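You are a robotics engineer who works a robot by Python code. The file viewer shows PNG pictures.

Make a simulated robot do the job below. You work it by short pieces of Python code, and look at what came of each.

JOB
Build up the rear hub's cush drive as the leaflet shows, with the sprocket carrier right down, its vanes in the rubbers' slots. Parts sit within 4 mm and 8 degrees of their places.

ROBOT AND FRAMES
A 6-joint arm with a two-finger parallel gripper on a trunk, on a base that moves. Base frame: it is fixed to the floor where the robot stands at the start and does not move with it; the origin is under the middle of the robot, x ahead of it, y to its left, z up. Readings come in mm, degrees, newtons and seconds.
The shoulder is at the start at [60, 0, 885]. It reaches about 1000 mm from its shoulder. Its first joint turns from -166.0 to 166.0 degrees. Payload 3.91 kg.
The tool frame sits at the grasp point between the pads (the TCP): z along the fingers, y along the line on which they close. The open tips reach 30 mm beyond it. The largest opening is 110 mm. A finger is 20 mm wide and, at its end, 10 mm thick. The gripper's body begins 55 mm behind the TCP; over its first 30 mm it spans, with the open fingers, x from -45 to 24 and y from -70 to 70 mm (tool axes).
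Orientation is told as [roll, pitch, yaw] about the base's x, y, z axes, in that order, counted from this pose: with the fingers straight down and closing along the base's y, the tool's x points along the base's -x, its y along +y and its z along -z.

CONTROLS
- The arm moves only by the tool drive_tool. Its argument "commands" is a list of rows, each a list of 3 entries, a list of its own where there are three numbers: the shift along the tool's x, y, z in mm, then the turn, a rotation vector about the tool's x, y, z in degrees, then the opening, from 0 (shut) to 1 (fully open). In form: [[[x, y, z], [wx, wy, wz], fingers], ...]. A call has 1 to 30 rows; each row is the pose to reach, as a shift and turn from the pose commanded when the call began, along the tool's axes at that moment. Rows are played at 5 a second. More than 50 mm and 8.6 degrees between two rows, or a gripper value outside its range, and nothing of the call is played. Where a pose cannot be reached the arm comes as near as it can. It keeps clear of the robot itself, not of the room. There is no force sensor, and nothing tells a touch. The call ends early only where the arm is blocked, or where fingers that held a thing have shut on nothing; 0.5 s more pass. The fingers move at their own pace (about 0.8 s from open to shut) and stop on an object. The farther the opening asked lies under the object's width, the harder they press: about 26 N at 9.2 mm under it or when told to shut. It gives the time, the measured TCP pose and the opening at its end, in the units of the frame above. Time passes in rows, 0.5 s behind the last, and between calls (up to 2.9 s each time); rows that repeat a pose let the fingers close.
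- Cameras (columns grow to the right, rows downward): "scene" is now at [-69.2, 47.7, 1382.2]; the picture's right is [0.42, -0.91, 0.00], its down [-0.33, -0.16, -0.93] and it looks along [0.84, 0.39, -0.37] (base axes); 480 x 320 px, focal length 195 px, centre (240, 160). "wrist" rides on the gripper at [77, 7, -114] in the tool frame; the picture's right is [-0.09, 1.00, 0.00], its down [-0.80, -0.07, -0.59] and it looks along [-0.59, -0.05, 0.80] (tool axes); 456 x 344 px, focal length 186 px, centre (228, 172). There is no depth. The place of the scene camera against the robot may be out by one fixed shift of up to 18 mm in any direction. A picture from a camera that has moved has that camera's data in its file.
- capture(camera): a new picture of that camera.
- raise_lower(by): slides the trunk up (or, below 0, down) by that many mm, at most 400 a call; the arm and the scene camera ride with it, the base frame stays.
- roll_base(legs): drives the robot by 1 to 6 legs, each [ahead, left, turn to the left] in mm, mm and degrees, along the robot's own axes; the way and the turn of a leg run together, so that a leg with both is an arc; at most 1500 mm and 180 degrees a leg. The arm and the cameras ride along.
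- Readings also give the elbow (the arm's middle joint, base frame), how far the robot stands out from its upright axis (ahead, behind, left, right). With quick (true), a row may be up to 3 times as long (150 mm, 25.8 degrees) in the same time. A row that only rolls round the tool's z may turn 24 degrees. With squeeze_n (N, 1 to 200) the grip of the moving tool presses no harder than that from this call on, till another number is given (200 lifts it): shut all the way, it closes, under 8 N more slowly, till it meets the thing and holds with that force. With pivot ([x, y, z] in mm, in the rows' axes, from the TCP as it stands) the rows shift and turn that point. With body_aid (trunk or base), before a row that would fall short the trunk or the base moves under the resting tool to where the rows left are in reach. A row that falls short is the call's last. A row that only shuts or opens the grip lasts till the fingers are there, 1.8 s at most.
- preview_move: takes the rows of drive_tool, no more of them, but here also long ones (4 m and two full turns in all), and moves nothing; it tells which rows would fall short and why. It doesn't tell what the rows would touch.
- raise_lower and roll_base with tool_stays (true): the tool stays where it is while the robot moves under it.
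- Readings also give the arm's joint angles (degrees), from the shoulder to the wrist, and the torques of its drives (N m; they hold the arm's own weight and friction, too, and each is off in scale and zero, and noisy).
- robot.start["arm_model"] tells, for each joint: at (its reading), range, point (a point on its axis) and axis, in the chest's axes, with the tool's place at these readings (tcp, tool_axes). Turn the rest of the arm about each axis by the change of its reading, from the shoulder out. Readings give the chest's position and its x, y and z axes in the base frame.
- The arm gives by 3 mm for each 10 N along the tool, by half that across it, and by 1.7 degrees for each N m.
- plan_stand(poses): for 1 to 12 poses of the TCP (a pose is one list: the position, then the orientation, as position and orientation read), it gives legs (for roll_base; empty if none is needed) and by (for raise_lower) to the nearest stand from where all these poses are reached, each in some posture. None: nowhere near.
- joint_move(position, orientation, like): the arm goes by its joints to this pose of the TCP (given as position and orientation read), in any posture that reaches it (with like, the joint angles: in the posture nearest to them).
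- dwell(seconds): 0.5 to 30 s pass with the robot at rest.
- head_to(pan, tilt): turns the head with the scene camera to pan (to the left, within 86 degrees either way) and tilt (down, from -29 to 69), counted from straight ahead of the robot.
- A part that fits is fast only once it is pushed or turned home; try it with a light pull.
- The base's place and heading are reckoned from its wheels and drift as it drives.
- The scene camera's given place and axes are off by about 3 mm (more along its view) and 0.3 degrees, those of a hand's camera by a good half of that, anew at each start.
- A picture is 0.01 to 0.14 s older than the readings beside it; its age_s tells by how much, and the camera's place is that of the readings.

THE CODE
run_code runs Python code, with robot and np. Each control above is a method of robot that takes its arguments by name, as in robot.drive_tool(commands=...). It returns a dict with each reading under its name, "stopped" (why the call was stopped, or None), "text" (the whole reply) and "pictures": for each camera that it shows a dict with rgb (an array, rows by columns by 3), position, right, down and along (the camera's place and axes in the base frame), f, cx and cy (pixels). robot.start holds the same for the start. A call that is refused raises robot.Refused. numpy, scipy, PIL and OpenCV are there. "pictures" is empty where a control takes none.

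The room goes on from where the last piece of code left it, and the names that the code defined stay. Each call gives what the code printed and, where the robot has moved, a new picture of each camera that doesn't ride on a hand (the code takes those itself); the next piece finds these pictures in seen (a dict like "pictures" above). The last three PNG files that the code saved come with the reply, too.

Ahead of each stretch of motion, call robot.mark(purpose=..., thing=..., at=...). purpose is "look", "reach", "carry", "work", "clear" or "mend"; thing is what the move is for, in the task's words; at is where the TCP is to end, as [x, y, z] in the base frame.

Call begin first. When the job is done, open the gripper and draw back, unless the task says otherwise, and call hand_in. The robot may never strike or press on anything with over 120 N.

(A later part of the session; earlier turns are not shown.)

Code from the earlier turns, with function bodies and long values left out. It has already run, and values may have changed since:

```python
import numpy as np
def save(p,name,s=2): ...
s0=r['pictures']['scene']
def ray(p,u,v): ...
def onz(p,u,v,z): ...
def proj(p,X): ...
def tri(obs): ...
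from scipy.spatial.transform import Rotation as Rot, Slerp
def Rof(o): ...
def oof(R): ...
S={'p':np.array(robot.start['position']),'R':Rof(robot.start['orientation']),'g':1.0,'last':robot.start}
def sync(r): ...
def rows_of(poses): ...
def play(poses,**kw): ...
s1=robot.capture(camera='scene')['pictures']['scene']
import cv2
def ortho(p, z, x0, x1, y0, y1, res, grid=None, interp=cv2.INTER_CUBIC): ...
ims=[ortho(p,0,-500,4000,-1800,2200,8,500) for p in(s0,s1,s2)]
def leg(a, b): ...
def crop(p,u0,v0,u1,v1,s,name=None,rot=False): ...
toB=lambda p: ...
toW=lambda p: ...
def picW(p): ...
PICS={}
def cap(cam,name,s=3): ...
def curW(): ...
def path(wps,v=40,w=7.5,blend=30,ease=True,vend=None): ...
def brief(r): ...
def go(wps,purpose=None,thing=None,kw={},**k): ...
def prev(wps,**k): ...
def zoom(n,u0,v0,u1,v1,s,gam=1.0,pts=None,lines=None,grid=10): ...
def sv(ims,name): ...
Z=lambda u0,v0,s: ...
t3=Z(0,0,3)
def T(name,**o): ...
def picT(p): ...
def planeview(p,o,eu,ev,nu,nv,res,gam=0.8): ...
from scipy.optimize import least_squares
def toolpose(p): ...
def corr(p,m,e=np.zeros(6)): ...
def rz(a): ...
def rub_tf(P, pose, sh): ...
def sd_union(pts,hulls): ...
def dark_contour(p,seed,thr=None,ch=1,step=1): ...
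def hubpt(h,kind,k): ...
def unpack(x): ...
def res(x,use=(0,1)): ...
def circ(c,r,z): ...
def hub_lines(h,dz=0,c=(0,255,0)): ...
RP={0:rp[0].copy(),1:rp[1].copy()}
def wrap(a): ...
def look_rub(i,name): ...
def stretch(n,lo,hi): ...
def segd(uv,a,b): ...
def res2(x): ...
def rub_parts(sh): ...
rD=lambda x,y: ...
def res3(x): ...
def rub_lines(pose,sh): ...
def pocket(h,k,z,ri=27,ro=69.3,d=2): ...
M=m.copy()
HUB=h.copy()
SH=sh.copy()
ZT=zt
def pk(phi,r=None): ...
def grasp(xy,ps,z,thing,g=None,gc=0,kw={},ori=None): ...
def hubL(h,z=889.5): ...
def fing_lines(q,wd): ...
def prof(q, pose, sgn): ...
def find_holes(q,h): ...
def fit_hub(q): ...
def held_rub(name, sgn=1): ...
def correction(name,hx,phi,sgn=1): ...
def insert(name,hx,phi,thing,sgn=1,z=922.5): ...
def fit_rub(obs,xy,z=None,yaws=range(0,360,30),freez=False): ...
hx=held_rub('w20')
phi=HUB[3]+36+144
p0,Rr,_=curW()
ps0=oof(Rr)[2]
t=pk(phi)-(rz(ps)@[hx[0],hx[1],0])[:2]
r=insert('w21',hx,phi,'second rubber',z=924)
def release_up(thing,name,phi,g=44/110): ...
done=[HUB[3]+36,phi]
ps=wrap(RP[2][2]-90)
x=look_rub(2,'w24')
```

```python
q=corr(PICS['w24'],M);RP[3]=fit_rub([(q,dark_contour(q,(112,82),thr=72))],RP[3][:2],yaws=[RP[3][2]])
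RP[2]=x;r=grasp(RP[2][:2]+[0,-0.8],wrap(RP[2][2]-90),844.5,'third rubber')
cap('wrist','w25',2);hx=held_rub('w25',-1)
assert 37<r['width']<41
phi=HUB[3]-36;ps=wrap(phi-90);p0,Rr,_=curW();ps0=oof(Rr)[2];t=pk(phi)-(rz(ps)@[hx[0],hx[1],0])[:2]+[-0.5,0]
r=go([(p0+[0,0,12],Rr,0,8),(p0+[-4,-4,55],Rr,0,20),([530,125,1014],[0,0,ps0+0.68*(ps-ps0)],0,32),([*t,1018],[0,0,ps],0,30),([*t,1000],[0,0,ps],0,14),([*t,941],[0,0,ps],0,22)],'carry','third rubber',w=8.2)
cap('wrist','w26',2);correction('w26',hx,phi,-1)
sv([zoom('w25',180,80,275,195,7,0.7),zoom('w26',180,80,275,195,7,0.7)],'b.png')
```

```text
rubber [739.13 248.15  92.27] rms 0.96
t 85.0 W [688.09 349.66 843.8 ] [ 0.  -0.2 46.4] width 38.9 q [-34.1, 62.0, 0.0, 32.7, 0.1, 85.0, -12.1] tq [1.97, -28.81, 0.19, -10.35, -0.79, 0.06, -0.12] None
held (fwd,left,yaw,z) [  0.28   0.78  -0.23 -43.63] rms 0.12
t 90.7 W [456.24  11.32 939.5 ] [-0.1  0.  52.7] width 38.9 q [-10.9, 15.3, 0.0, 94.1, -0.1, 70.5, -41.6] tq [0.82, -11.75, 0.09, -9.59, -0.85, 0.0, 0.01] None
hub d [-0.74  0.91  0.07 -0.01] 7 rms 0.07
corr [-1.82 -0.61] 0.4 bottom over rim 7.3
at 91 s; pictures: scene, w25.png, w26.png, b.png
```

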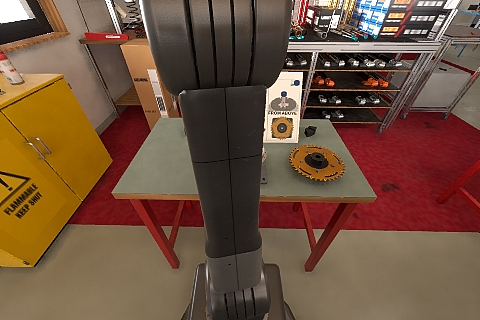

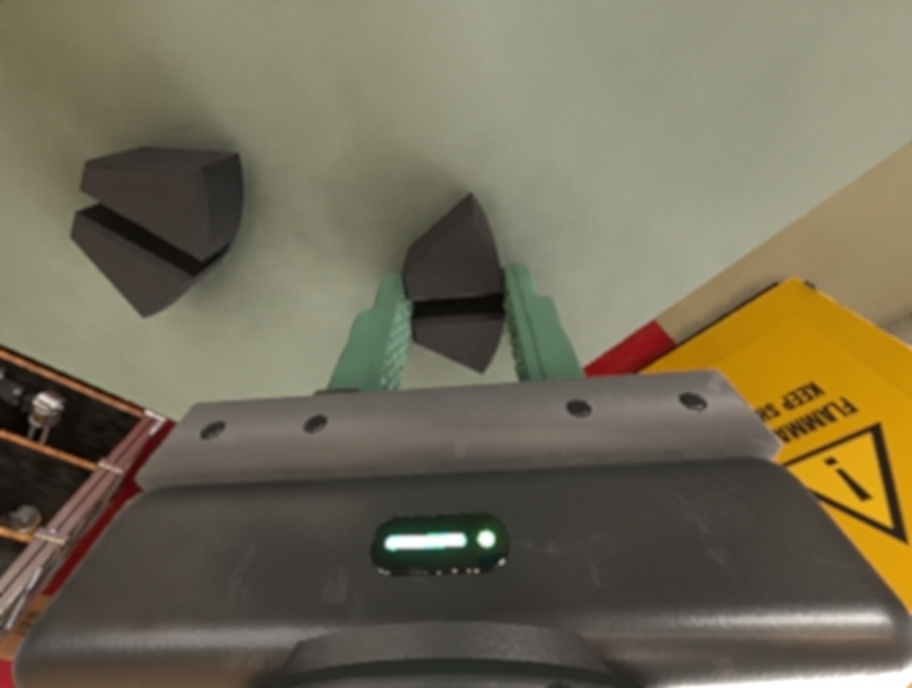

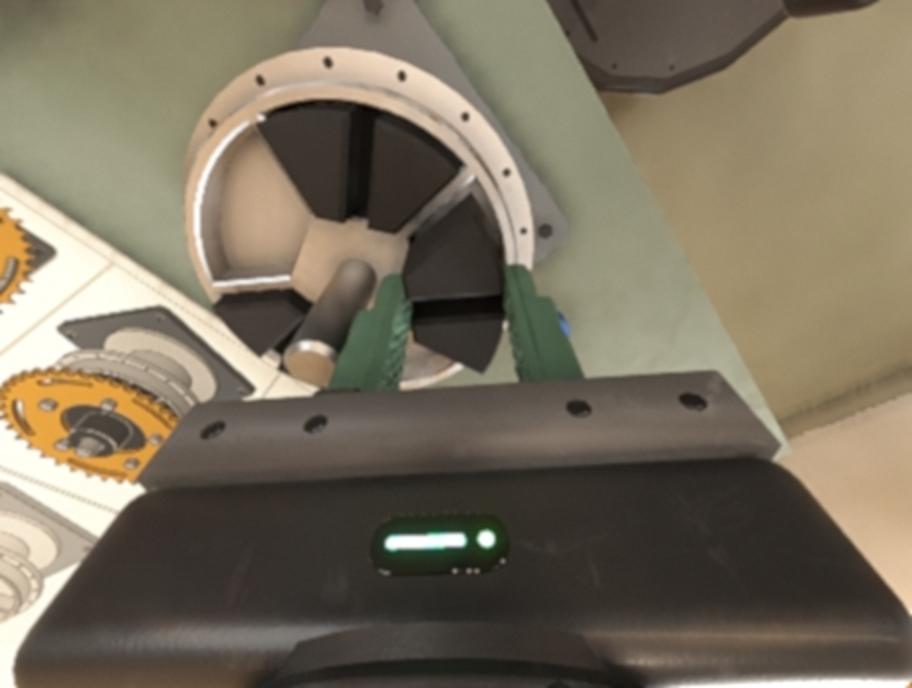

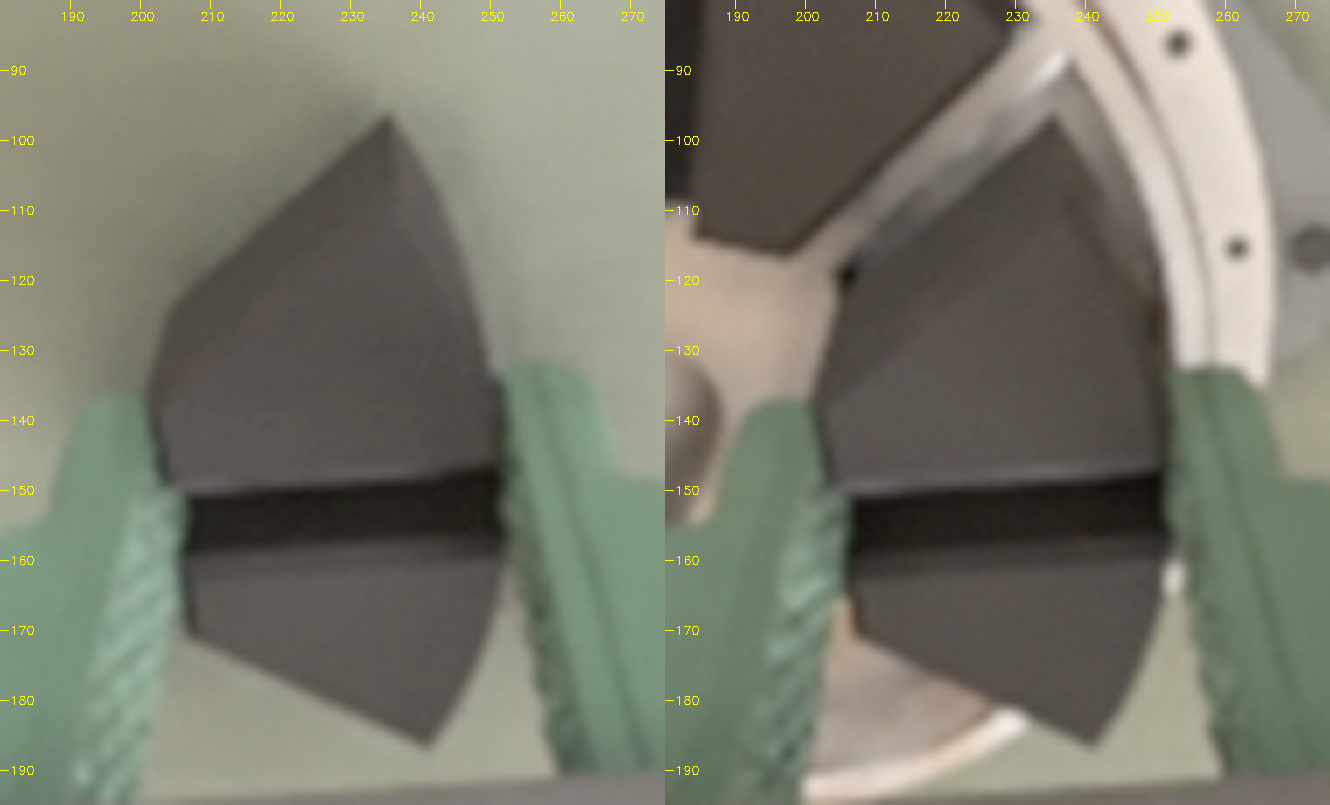

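```python
def check_in(name,before,hx,phi,sgn):
    cap('wrist',name,2);d,dy=correction(name,hx,phi,sgn);q=corr(PICS[name],M);h_,_=fit_hub(q)
    a,b=[PICS[n]['rgb'][138:166,215:242].astype(float).mean((1,2)) for n in(before,name)]
    e=[np.argmin(np.diff(v)) for v in(a,b)];print('slot edge',e)
    assert np.linalg.norm(d)<1.6 and q['tcp'][2]+hx[3]-h_[2]<-5 and abs(e[0]-e[1])<=1
r=insert('w26',hx,phi,'third rubber',-1,z=925)
check_in('w27','w26',hx,phi,-1)
done.append(phi);release_up('third rubber','w28',done)
RP[3][:2]=[740,247.8];ps=wrap(RP[3][2]-90)
go([([590,232,995],[0,0,12],62/110),([RP[3][0]-2,RP[3][1]+4,920],[0,0,ps],62/110),([*RP[3][:2],880],[0,0,ps],62/110,22)],'reach','fourth rubber')
x=look_rub(3,'w29')
```

```text
hub d [-0.74  0.91  0.07 -0.01] 7 rms 0.07
corr [-1.82 -0.61] 0.4 bottom over rim 7.3
t 92.3 W [452.73   9.86 923.3 ] [ 0.1  0.  53.3] width 38.9 q [-10.8, 16.0, 0.0, 96.2, -0.1, 67.7, -42.2] tq [1.63, -12.49, -0.11, -9.69, -0.85, -0.14, -0.17] None
cmd [453.49   9.74] 925
hub d [-0.11  1.07  1.01 -0.05] 7 rms 0.12
corr [1.68 0.76] -0.12 bottom over rim -9.3
hub d [-0.11  1.07  1.01 -0.05] 7 rms 0.12
slot edge [np.int64(10), np.int64(10)]
Traceback (most recent call last):
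  File "code35", line 7, in <module>
    check_in('w27','w26',hx,phi,-1)
    ~~~~~~~~^^^^^^^^^^^^^^^^^^^^^^^
  File "code35", line 5, in check_in
    assert np.linalg.norm(d)<1.6 and q['tcp'][2]+hx[3]-h_[2]<-5 and abs(e[0]-e[1])<=1
           ^^^^^^^^^^^^^^^^^^^^^^^^^^^^^^^^^^^^^^^^^^^^^^^^^^^^^^^^^^^^^^^^^^^^^^^^^^
AssertionError
at 92 s; pictures: scene, w27.png
```

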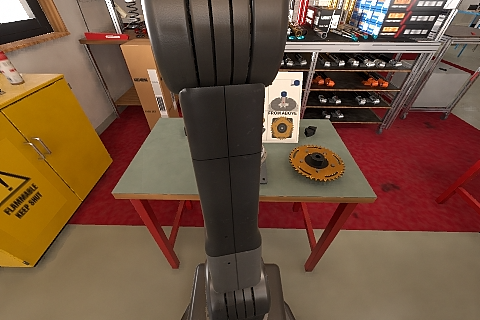

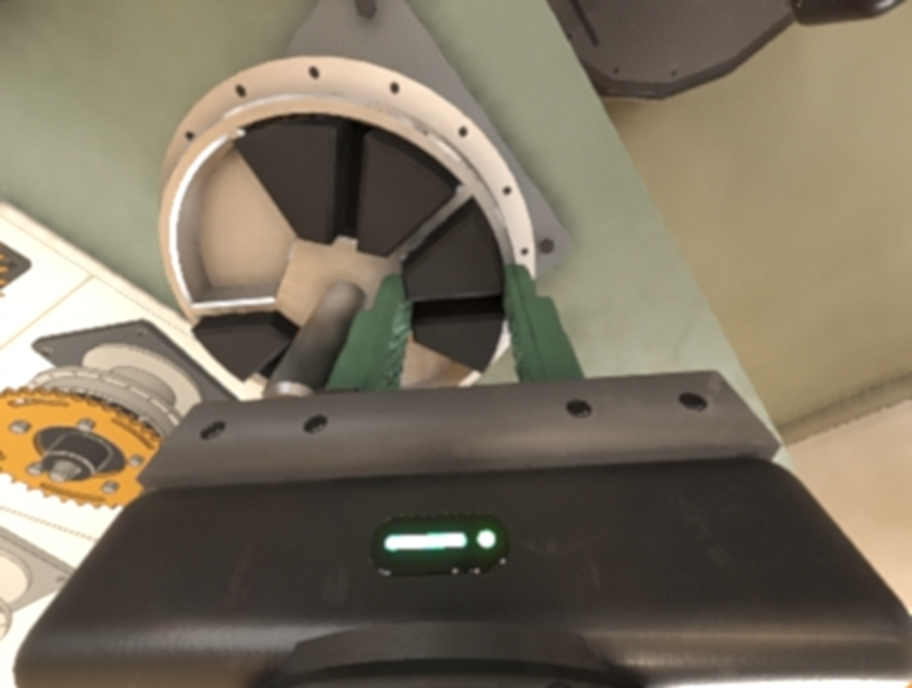

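```python
done.append(phi);release_up('third rubber','w28',done)
RP[3][:2]=[740,247.8];ps=wrap(RP[3][2]-90)
go([([590,232,995],[0,0,12],62/110),([RP[3][0]-2,RP[3][1]+4,920],[0,0,ps],62/110),([*RP[3][:2],880],[0,0,ps],62/110,22)],'reach','fourth rubber')
x=look_rub(3,'w29')
```

```text
t 94.3 W [453.36   7.73 998.6 ] [ 0.   0.  53.2] width 43.8 q [-10.5, 11.9, 0.0, 88.1, -0.1, 80.0, -42.5] tq [0.9, -10.6, 0.01, -10.08, -0.83, -0.13, -0.12] None
hub d [-0.34  0.51 -0.01 -0.08] 9 rms 0.15
t 98.4 W [740.63 248.78 878.6 ] [-0.3  0.1  2.2] width 62.1 q [-25.1, 62.1, 0.0, 27.0, -0.2, 90.9, 23.2] tq [0.63, -29.26, 0.59, -10.12, -0.87, -0.16, -0.03] None
rubber [741.41 247.76  92.15] rms 0.18
rubber [741.22 247.78  92.15 801.1 ] rms 0.17
was [740.   247.8   92.27] tcp [740.14 249.6  879.3 ] [-0.21 -0.06  2.18]
at 98 s; pictures: scene, b.png, w29.png, a.png
```

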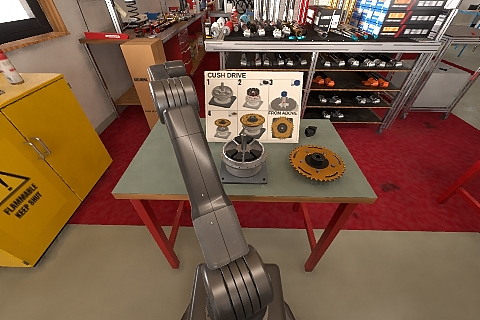

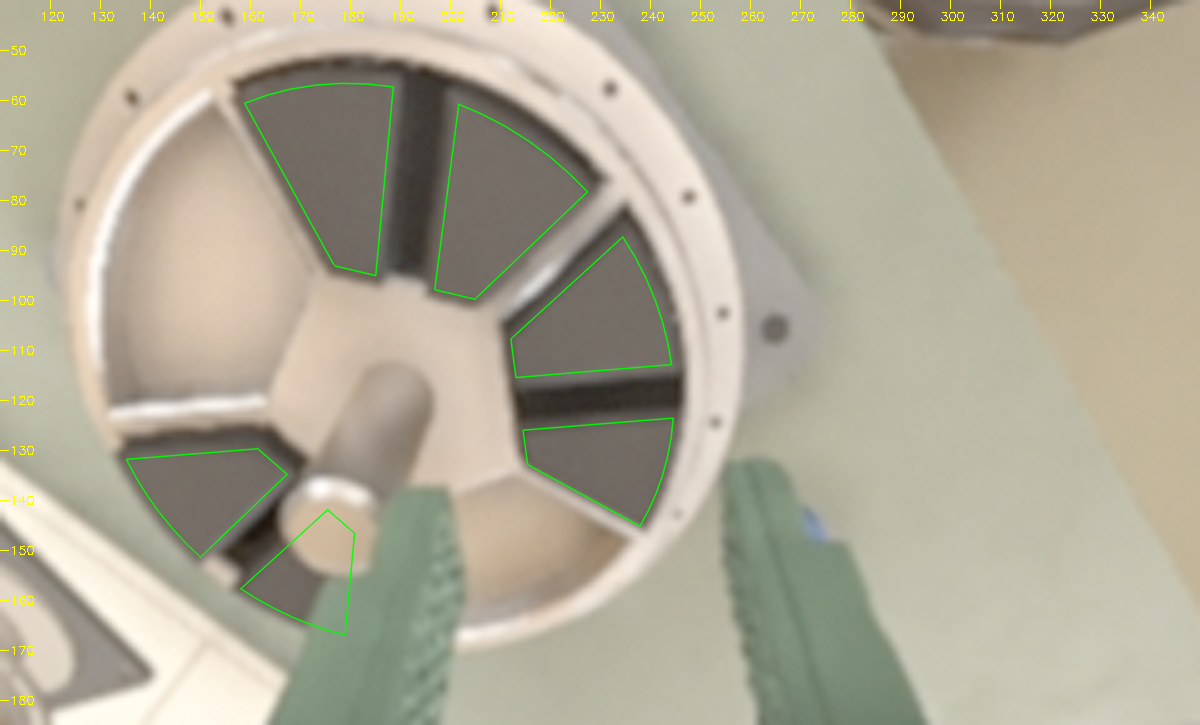

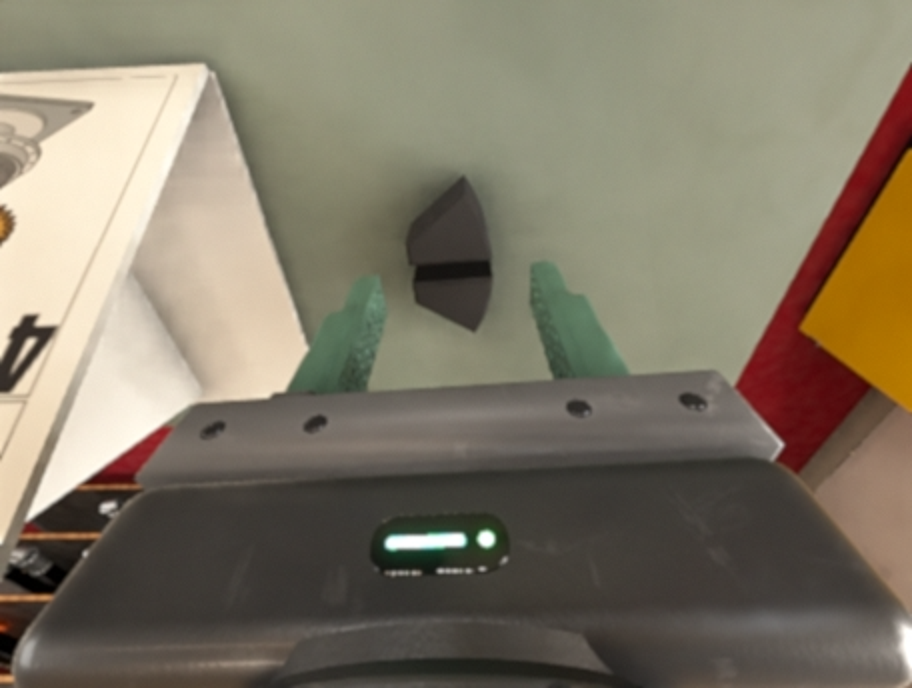

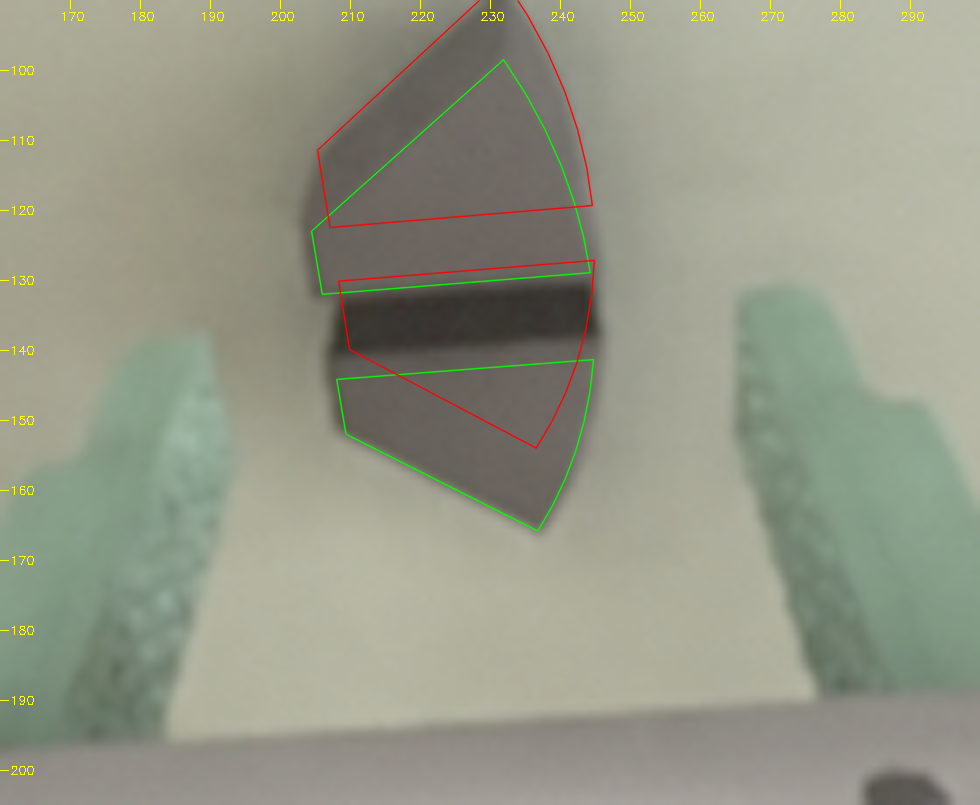

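```python
RP[3]=x;r=grasp(RP[3][:2]+[0,-0.8],wrap(RP[3][2]-90),844.5,'fourth rubber')
cap('wrist','w30',2);hx=held_rub('w30',-1)
assert 37<r['width']<41
phi=HUB[3]-108;ps=wrap(phi-90);p0,Rr,_=curW();ps0=oof(Rr)[2];t=pk(phi)-(rz(ps)@[hx[0],hx[1],0])[:2]
r=go([(p0+[0,0,12],Rr,0,8),(p0+[-10,2,55],Rr,0,20),([610,228,985],[0,0,-5],0,32),([545,110,1016],[0,0,-13],0,32),([*t,1018],[0,0,ps],0,30),([*t,1000],[0,0,ps],0,14),([*t,941],[0,0,ps],0,20)],'carry','fourth rubber',w=8.2)
cap('wrist','w31',2);correction('w31',hx,phi,-1)
sv([zoom('w30',180,80,275,195,7,0.7),zoom('w31',180,80,275,195,7,0.7)],'b.png')
```

```text
t 100.3 W [740.32 246.2  841.7 ] [0.  0.2 2.2] width 39.2 q [-24.8, 63.3, 0.0, 30.3, 0.1, 86.4, 22.9] tq [0.69, -29.81, 0.17, -10.01, -0.83, -0.15, -0.12] None
held (fwd,left,yaw,z) [  0.1    0.61  -0.1  -42.51] rms 0.48
t 105.7 W [510.19  26.85 939.1 ] [  0.1   0.3 -19.1] width 39.2 q [-11.5, 22.3, 0.0, 85.5, 0.2, 72.4, 30.8] tq [1.15, -15.16, -0.03, -9.59, -0.94, -0.14, -0.05] None
hub d [1.05 0.54 0.56 0.04] 8 rms 0.25
corr [-1.12 -0.23] 0.07 bottom over rim 6.6
at 106 s; pictures: scene, w30.png, w31.png, b.png
```

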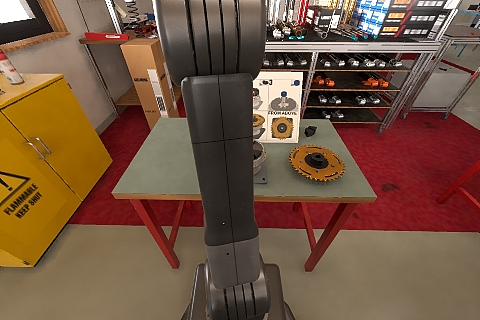

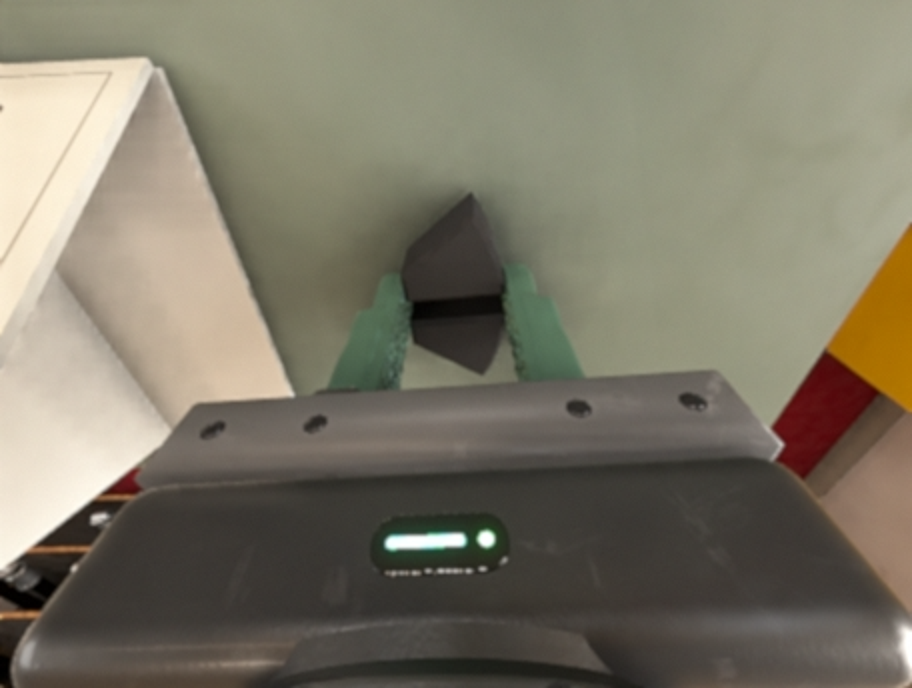

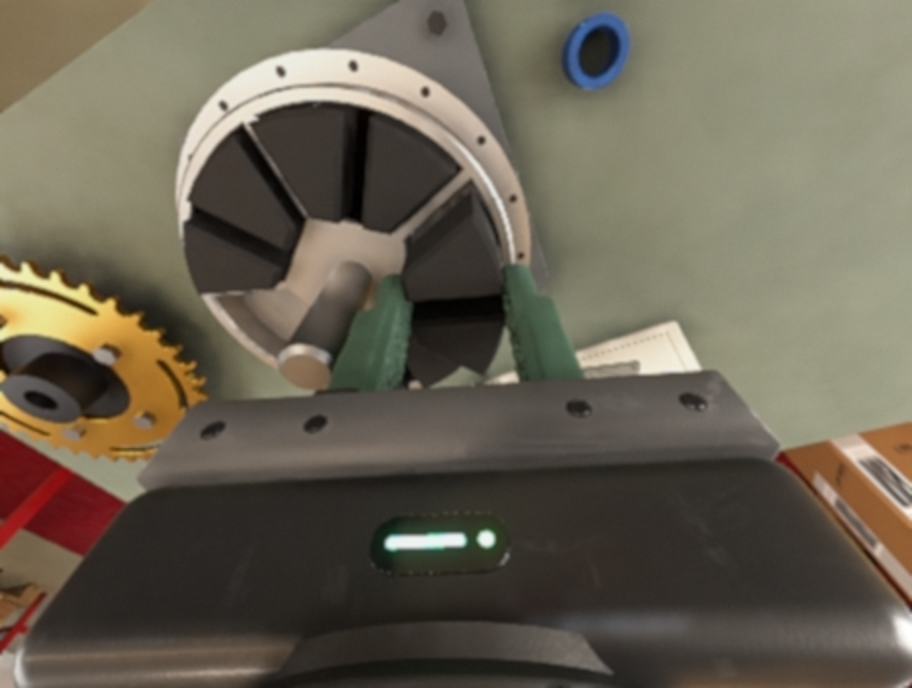

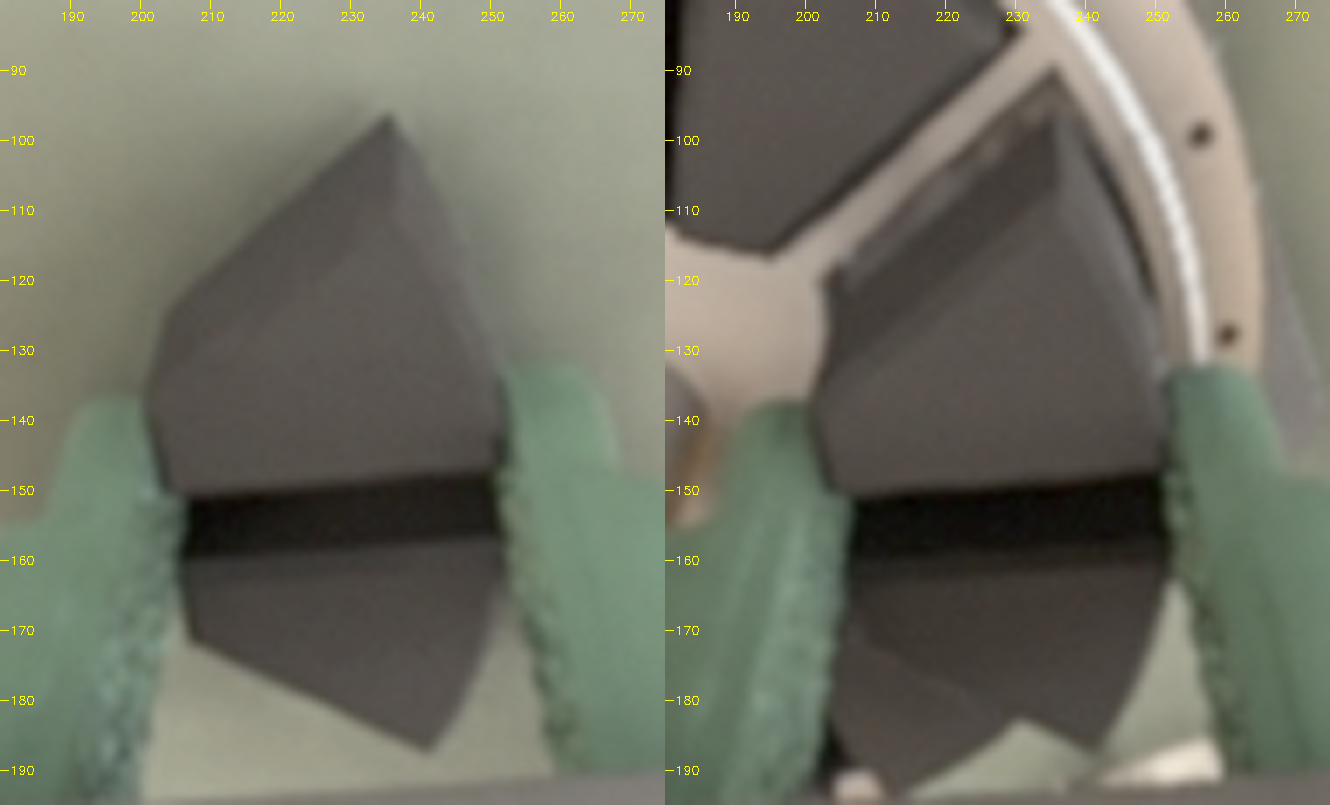

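```python
def check_in(name,before,hx,phi,sgn):
    cap('wrist',name,2);d,dy=correction(name,hx,phi,sgn);q=corr(PICS[name],M);h_,_=fit_hub(q)
    a,b=[PICS[n]['rgb'][138:166,215:242].astype(float).mean((1,2)) for n in(before,name)]
    e=[np.argmin(np.diff(v)) for v in(a,b)];print('slot edge',e)
    assert np.linalg.norm(d)<2.2 and q['tcp'][2]+hx[3]-h_[2]<-5.5 and abs(e[0]-e[1])<=1
r=insert('w31',hx,phi,'fourth rubber',-1,z=925)
check_in('w32','w31',hx,phi,-1)
done.append(phi);release_up('fourth rubber','w33',done)
# wrist cross-section from the start picture: plane through the tool axis, across the arm's plane
tc=np.array(robot.start['position']);a=np.radians(38.6);left=np.array([-np.sin(a),np.cos(a),0])
im=planeview(s0,tc+left*150+[0,0,320],-left,[0,0,-1],900,900,1/3,1.0)
for k in range(0,300,25):
    cv2.line(im,(k*3,0),(k*3,900),(0,255,255),1);cv2.putText(im,str(150-k),(k*3,12),0,.4,(255,255,0));cv2.line(im,(0,k*3),(900,k*3),(0,255,255),1);cv2.putText(im,str(320-k),(0,k*3),0,.4,(255,255,0))
sv(im,'a.png');print((s0['position']-tc)@left)
sv([zoom('s5',340,0,430,100,7,0.6),zoom(s1,355,0,480,125,6,0.6)],'c.png')
```

```text
hub d [1.05 0.54 0.56 0.04] 8 rms 0.25
corr [-1.12 -0.23] 0.07 bottom over rim 6.6
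t 107.2 W [508.09  27.94 923.7 ] [  0.1   0.3 -19.1] width 39.2 q [-11.5, 23.0, 0.0, 87.2, 0.2, 69.9, 30.9] tq [0.68, -15.71, -0.5, -9.19, -0.83, 0.06, -0.07] None
cmd [508.59  26.92] 925
hub d [-0.54  0.19 -0.11 -0.03] 6 rms 0.12
corr [ 0.62 -0.17] 0.18 bottom over rim -8.6
hub d [-0.54  0.19 -0.11 -0.03] 6 rms 0.12
slot edge [np.int64(10), np.int64(10)]
t 109.4 W [509.12  26.59 998.7 ] [ -0.    0.3 -19.1] width 43.8 q [-11.4, 19.2, 0.0, 79.3, 0.2, 81.6, 30.8] tq [0.44, -13.33, 0.21, -9.13, -0.69, -0.25, -0.07] None
hub d [ 1.06  1.16 -0.77 -0.08] 8 rms 0.07
181.70340439625372
at 109 s; pictures: scene, b.png, a.png, c.png
```

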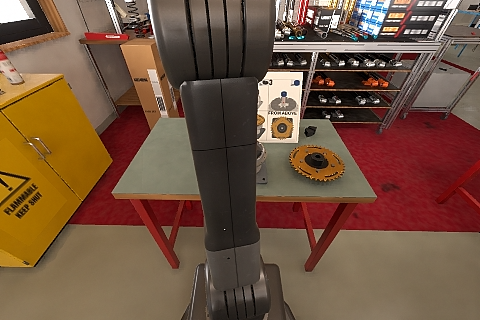

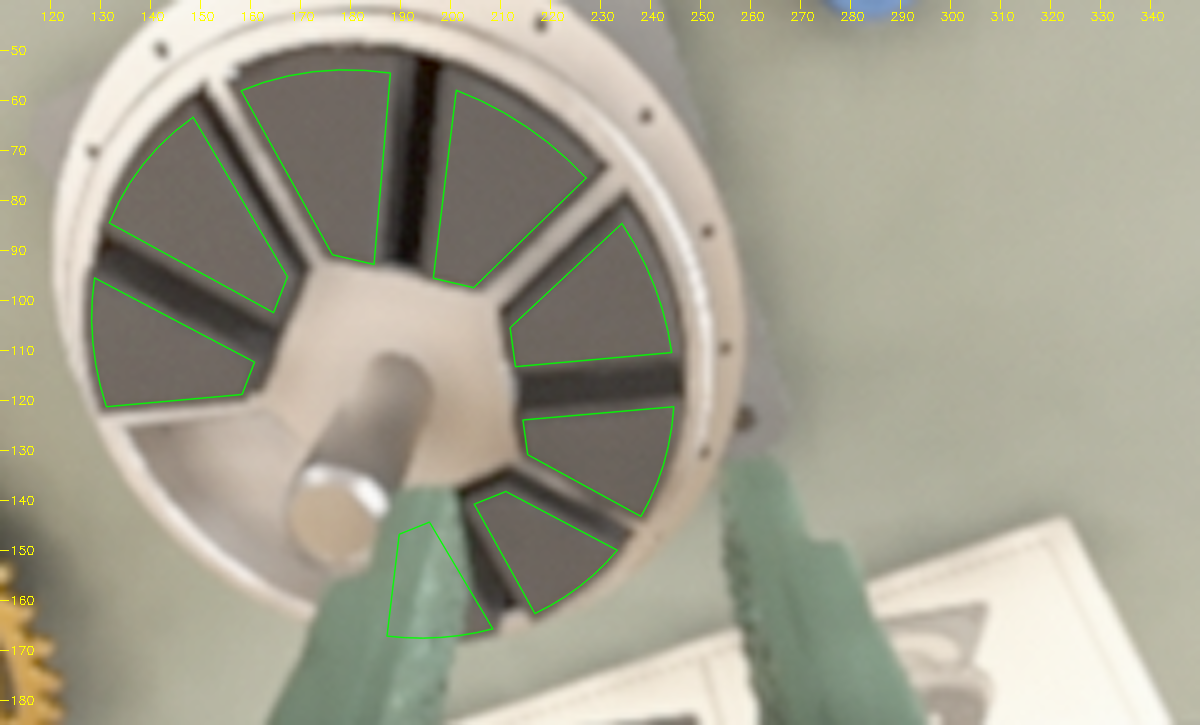

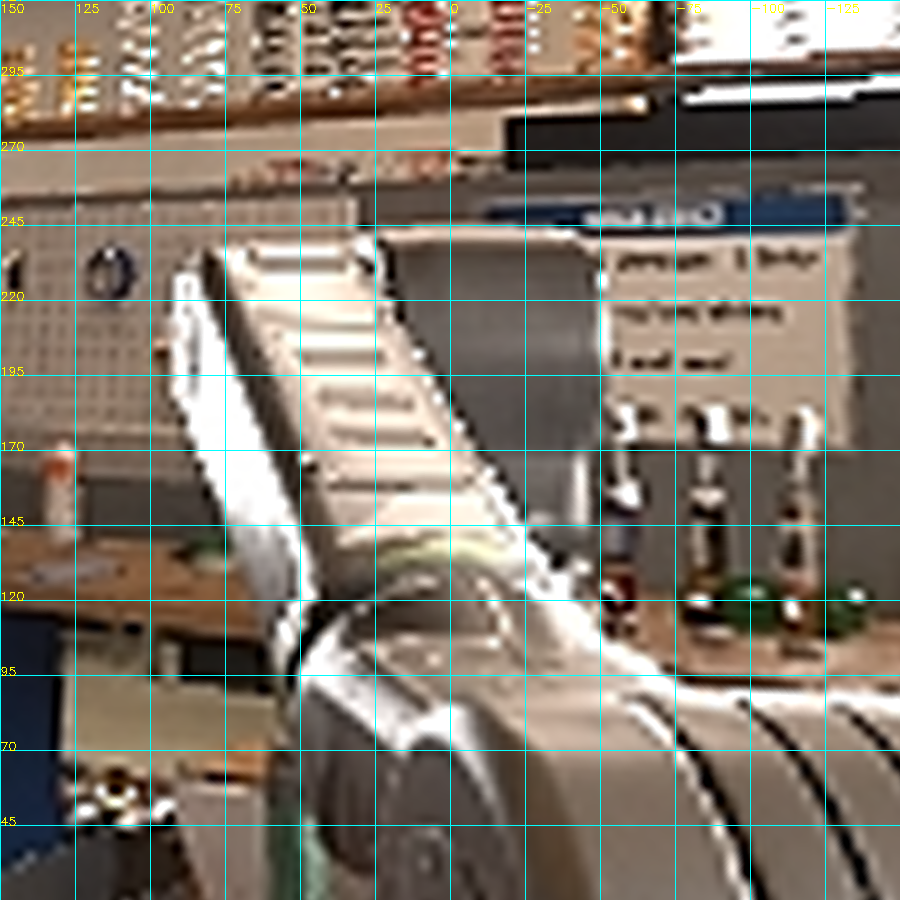

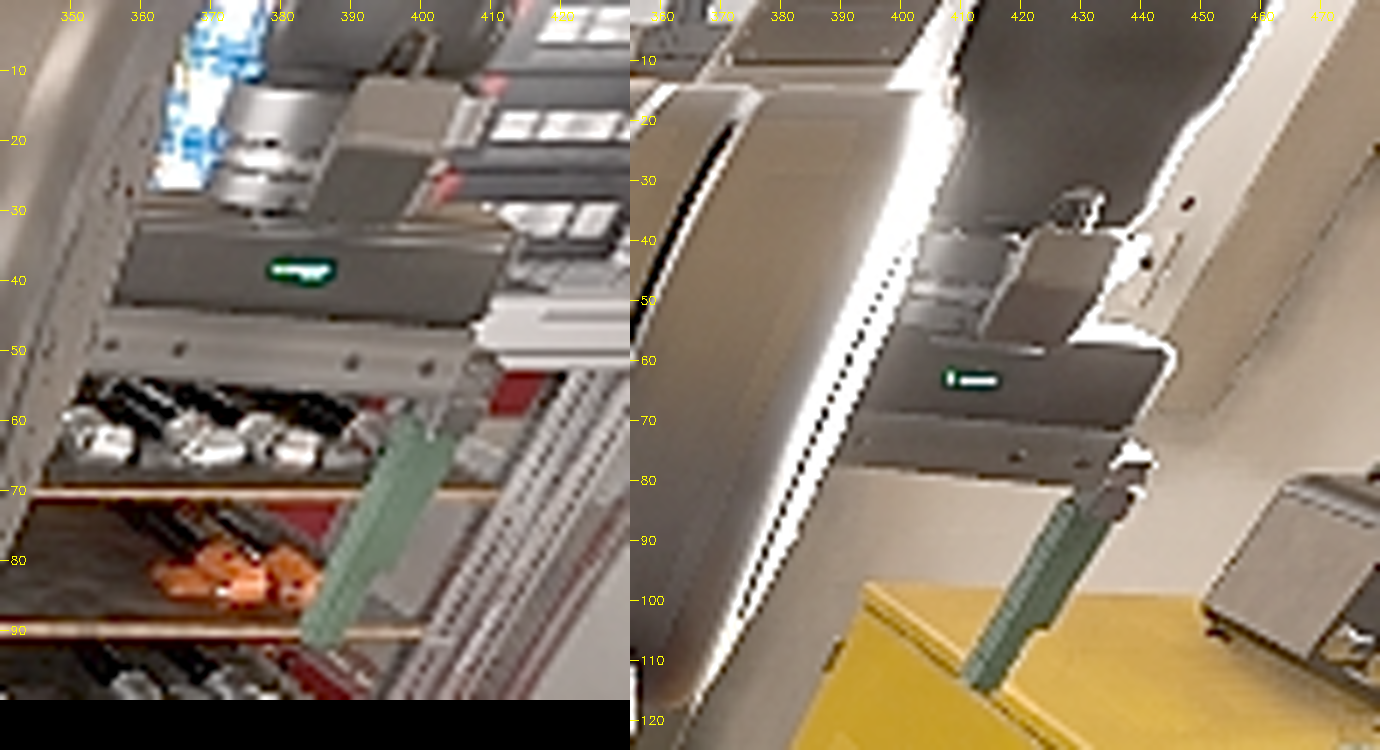

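```python
am=robot.start['arm_model']
def fk(qd):
    Ts=[];Tm=np.eye(4)
    for i in range(7):
        ax=np.array(am['axis'][i]);pt=np.array(am['point'][i]);A=np.eye(4)
        A[:3,:3]=Rot.from_rotvec(ax*np.radians(qd[i]-am['at'][i])).as_matrix();A[:3,3]=pt-A[:3,:3]@pt;Tm=Tm@A;Ts.append(Tm)
    return Ts
ap=lambda Tm,P:np.asarray(P)@Tm[:3,:3].T+Tm[:3,3]
TA=np.array(am['tool_axes']).T
def ik(p,R,base):
    pc=p-np.array([base[0]+3,base[1],884.3]);az=-np.degrees(np.arctan2(pc[1],pc[0]-60))
    def f(x):
        Tm=fk(np.insert(x,2,0))[-1];return np.r_[ap(Tm,am['tcp'])-pc,5*Rot.from_matrix(Tm[:3,:3]@TA@R.T).as_rotvec(degrees=True)]
    s=least_squares(f,[az-5,45,55,0,80,-az-oof(R)[2]]);return np.insert(s.x,2,0),np.abs(s.fun).max()
def cyl(a,b,r):
    a,b=np.array(a,float),np.array(b,float);d=(b-a)/np.linalg.norm(b-a);u=np.cross(d,[.3,.2,.9]);u/=np.linalg.norm(u);v=np.cross(d,u)
    return np.array([a+(b-a)*t+rr*(u*np.cos(x)+v*np.sin(x)) for t in np.linspace(0,1,25) for x in np.linspace(0,6.28,24) for rr in((r,r/2) if t in(0,1) else (r,))])
def box(x,y,z): return np.array(np.meshgrid(np.linspace(*x,9),np.linspace(*y,17),np.linspace(*z,6))).reshape(3,-1).T
lf=np.array(am['axis'][5]);wc=np.array(am['point'][5])
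FA=np.vstack([cyl(wc+lf*30,wc+lf*98,40),cyl(am['point'][4],wc+lf*62,40)]);WR=np.vstack([cyl(wc-lf*48,wc+lf*30,40),cyl(wc,wc-[0,0,100],40)])
HAND=np.vstack([box((-45,26),(-72,72),(-100,-55)),box((20,105),(-18,32),(-145,-95)),box((-10,10),(-46,46),(-55,30))])
# leaflet from the corrected wrist pictures
BR=tri([(corr(PICS[n],M),*uv) for n,uv in(('w5',t3(828,415)),('w6',t3(495,326)),('w7',t3(317,529)))])[0];print(BR)
ey=np.array([0.02,1,0]);ey/=np.linalg.norm(ey);eu=np.array([0.415,-0.008,0.91]);eu/=np.linalg.norm(eu);en=np.cross(ey,eu)
def dleaf(P):
    d=P-BR;c=np.stack([d@ey,d@eu,d@en],1);return np.linalg.norm(c-np.clip(c,[0,0,0],[422,305,6]),axis=1).min()
def poseE(tau,up=0,xy=None,ph=None):
    xy=RP[4][:2] if xy is None else xy;ph=RP[4][2] if ph is None else ph
    R=Rof([0,tau,wrap(ph+90)]);tip=np.array([*xy,814.+up]);return tip-R[:,2]*30,R
def clear(p,R,base):
    qd,e=ik(p,R,base);Ts=fk(qd);o=np.array([base[0]+3,base[1],884.3])
    return np.round([dleaf(ap(Ts[4],FA)+o),dleaf(ap(Ts[5],WR)+o),dleaf(p+HAND@R.T),e,qd[3]]).astype(int).tolist()
q5=corr(PICS['w5'],M);RP[4]=fit_rub([(q5,dark_contour(q5,t3(783,497)))],RP[4][:2],yaws=[RP[4][2]])
for base in[(0,0),(30,-200),(30,-350),(30,-450),(30,-520),(150,-750)]:
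    print(base,[(tau,clear(*poseE(tau),base)) for tau in(0,8,12,16)],'spacer',clear(np.array([463,127,836.]),Rof([0,0,30]),base)[3:])
```

```text
[ 647.77 -266.64  807.17]
rubber [ 730.6  -341.08  220.05] rms 0.16
(0, 0) [(0, [0, 33, 0, 0, 17]), (8, [0, 50, 2, 0, -7]), (12, [0, 52, 3, 7, -16]), (16, [0, 54, 6, 15, -16])] spacer [0, 98]
(30, -200) [(0, [0, 33, 0, 0, 51]), (8, [0, 50, 2, 0, 43]), (12, [5, 59, 3, 0, 39]), (16, [16, 68, 6, 0, 35])] spacer [0, 85]
(30, -350) [(0, [0, 33, 0, 0, 55]), (8, [0, 50, 2, 0, 48]), (12, [7, 59, 3, 0, 45]), (16, [18, 67, 6, 0, 42])] spacer [0, 63]
(30, -450) [(0, [2, 33, 0, 0, 52]), (8, [0, 50, 2, 0, 47]), (12, [7, 59, 3, 0, 44]), (16, [19, 67, 6, 0, 41])] spacer [0, 42]
(30, -520) [(0, [8, 30, 0, 0, 48]), (8, [0, 51, 2, 0, 43]), (12, [5, 59, 3, 0, 41]), (16, [18, 67, 6, 0, 38])] spacer [0, 20]
(150, -750) [(0, [27, 28, 0, 0, 49]), (8, [26, 48, 2, 0, 47]), (12, [24, 59, 3, 0, 47]), (16, [24, 68, 6, 0, 46])] spacer [80, -14]
at 109 s; pictures: none, as the robot has not moved
```

```python
def poseE(tau,up=0,xy=None,ph=None):
    xy=RP[4][:2] if xy is None else xy;ph=RP[4][2] if ph is None else ph
    R=Rof([0,-tau,wrap(ph-90)]);tip=np.array([*xy,814.+up]);return tip-R[:,2]*30,R
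HAND=np.vstack([box((-45,26),(-72,72),(-100,-55)),box((-45,26),(-35,35),(-135,-100)),box((20,105),(-18,32),(-145,-95)),box((-10,10),(-46,46),(-55,30))])
print(poseE(18))
for base in[(20,-250),(20,-300),(20,-350)]:
    print(base,[(tau,up,clear(*poseE(tau,up),base)) for tau in(16,18) for up in (0,35)]);print('  pocket',ik(*poseE(18,85,pk(287),287),base))
print([onz(corr(PICS['w7'],M),*t3(*uv),ZT) for uv in[(0,75),(720,2)]],onz(q5,*t3(441,176),ZT))
# leaflet panels, rectified
for i,(n,o,w_,h_) in enumerate([('w21',135,150,140),('w6',0,150,140)]):
    im=planeview(corr(PICS[n],M),BR+ey*(o+w_)+eu*h_,-ey,-eu,w_*5,h_*5,0.2,1.3)
    ims=[im] if i==0 else ims+[im]
sv(ims,'a.png')
sv([zoom(stretch('w31',0,150),0,110,130,240,7),zoom(stretch('s8',0,150),280,135,355,195,8)],'b.png')
```

```text
(array([ 736.57, -348.18,  842.53]), array([[ 0.61, -0.77, -0.2 ],
       [-0.73, -0.64,  0.24],
       [-0.31,  0.  , -0.95]]))
(20, -250) [(16, 0, [18, 67, 53, 0, 35]), (16, 35, [17, 64, 43, 0, 32]), (18, 0, [23, 72, 56, 0, 33]), (18, 35, [23, 68, 46, 0, 30])]
  pocket (array([-29.68,  33.98,   0.  ,  70.58,   3.87,  93.1 , 192.29]), np.float64(2.2737367544323206e-13))
(20, -300) [(16, 0, [18, 67, 53, 0, 38]), (16, 35, [17, 64, 43, 0, 35]), (18, 0, [24, 72, 56, 0, 36]), (18, 35, [23, 68, 46, 0, 33])]
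  pocket (array([-34.14,  36.59,   0.  ,  66.12,   5.22,  94.6 , 196.77]), np.float64(2.2737367544323206e-13))
(20, -350) [(16, 0, [18, 67, 53, 0, 39]), (16, 35, [17, 64, 43, 0, 36]), (18, 0, [25, 72, 56, 0, 37]), (18, 35, [23, 68, 46, 0, 35])]
  pocket (array([-38.2 ,  39.71,   0.  ,  60.71,   6.44,  96.47, 200.98]), np.float64(2.8421709430404007e-13))
[array([ 349.44, -293.76,  800.64]), array([356.02,  81.15, 800.64])] [ 349.84 -473.23  800.64]
at 109 s; pictures: a.png, b.png
```

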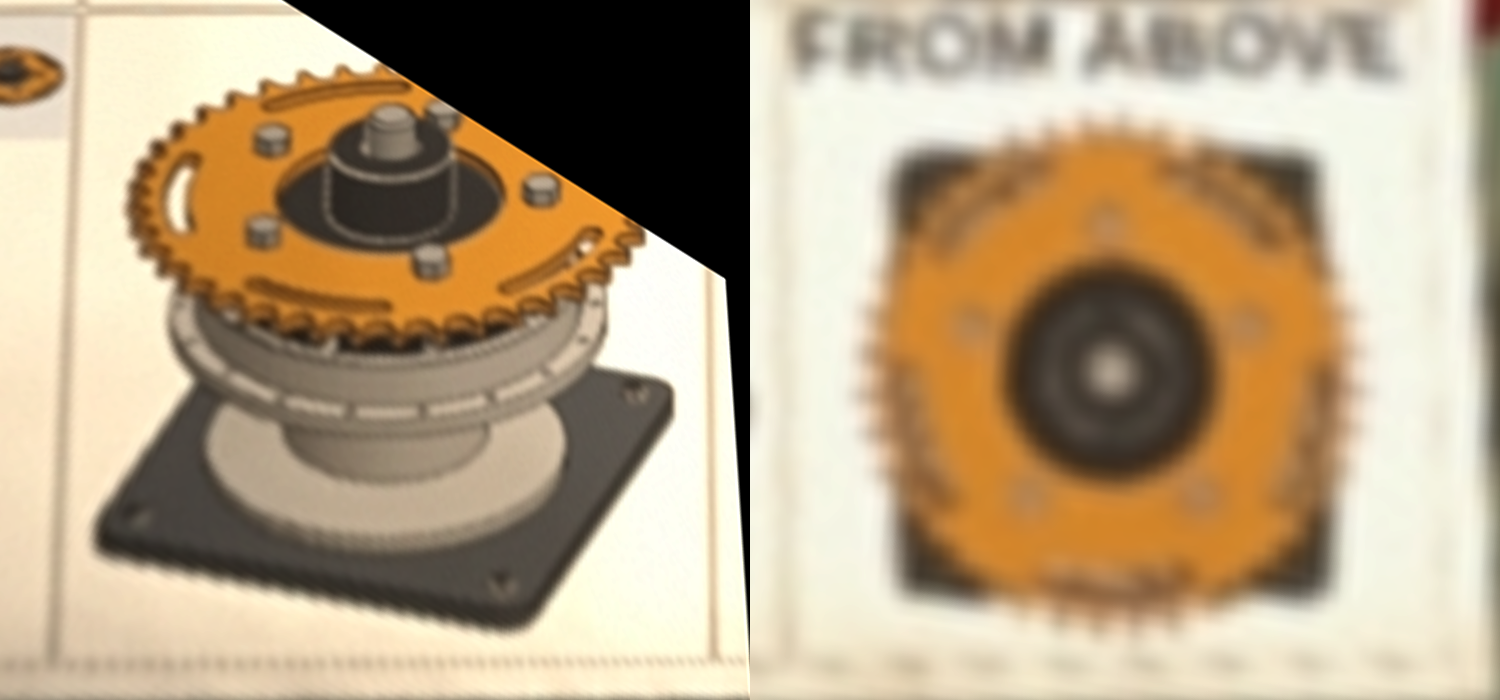

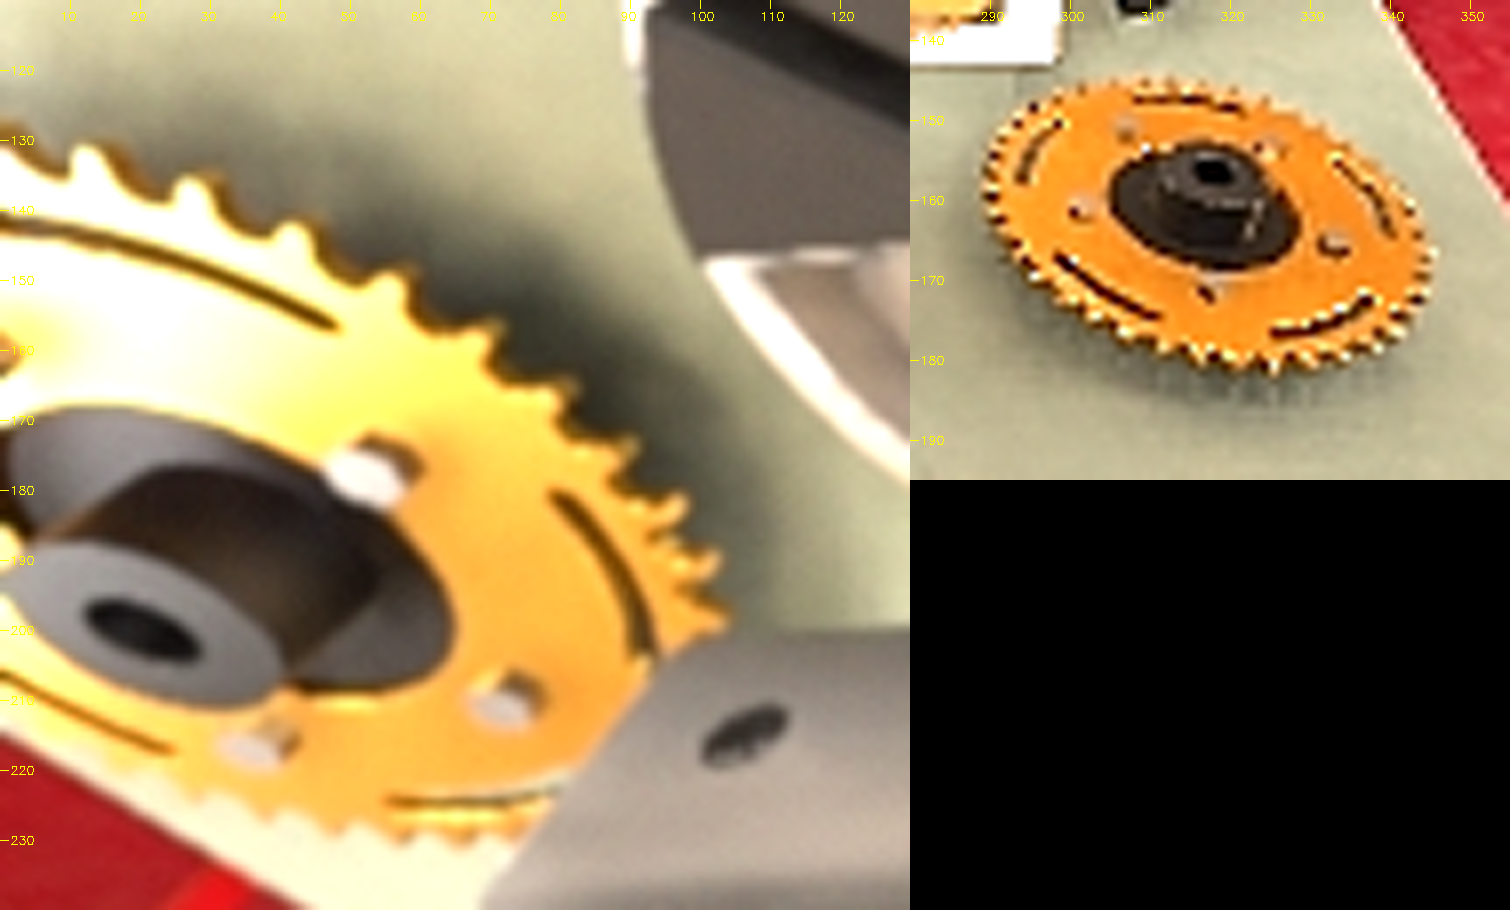

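```python
go([([515,0,1025],[0,0,0],56/110),([535,-100,1040],[0,0,50],56/110)],'reach','fifth rubber',w=8.4)
cap('wrist','w34',2)
robot.mark(purpose='reach',thing='fifth rubber',at=toB([550,-420,1040]).tolist())
r=robot.roll_base(legs=[[12,-320,0]]);print(r['text']);sync(r);brief(r)
cap('wrist','w35',2);print(toW([*r['robot x, y, heading'][:2],0]))
```

```text
t 111.7 W [ 536.61  -99.88 1039.9 ] [ 0.3 -0.1 50.2] width 56.0 q [4.6, 22.9, 0.0, 68.0, 0.2, 89.3, -54.5] tq [0.27, -15.3, -0.57, -9.7, -0.94, -0.01, 0.0] None
t: 114.1
position: [1380.4, 886.3, 1039.6]
orientation: [0.2, 0.0, -139.0]
width: 56.0
joint angles: [4.5, 22.8, 0.0, 68.1, 0.2, 89.2, -54.3]
joint torques: [0.74, -16.77, 0.29, -10.65, -0.78, -0.2, -0.08]
elbow: [1716.5, 739.2, 1299.1]
trunk travel left (down, up): [-300.0, 240.0]
robot x, y, heading: [1893.5, 703.0, 171.1]
stands out: [592.0, 280.0, 280.0, 280.0]
chest position: [1892.5, 703.8, 885.2]
chest axes: [[-0.9884, 0.1518, -0.0009], [-0.1518, -0.9884, 0.0003], [-0.0009, 0.0004, 1.0]]
head pan, tilt: [0.1, 41.9]
t 114.1 W [ 549.63 -421.54 1039.6 ] [ 0.2  0.  49.9] width 56.0 q [4.5, 22.8, 0.0, 68.1, 0.2, 89.2, -54.3] tq [0.74, -16.77, 0.29, -10.65, -0.78, -0.2, -0.08] None
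[  14.35 -319.83    0.  ]
at 114 s; pictures: scene, w34.png, w35.png
```

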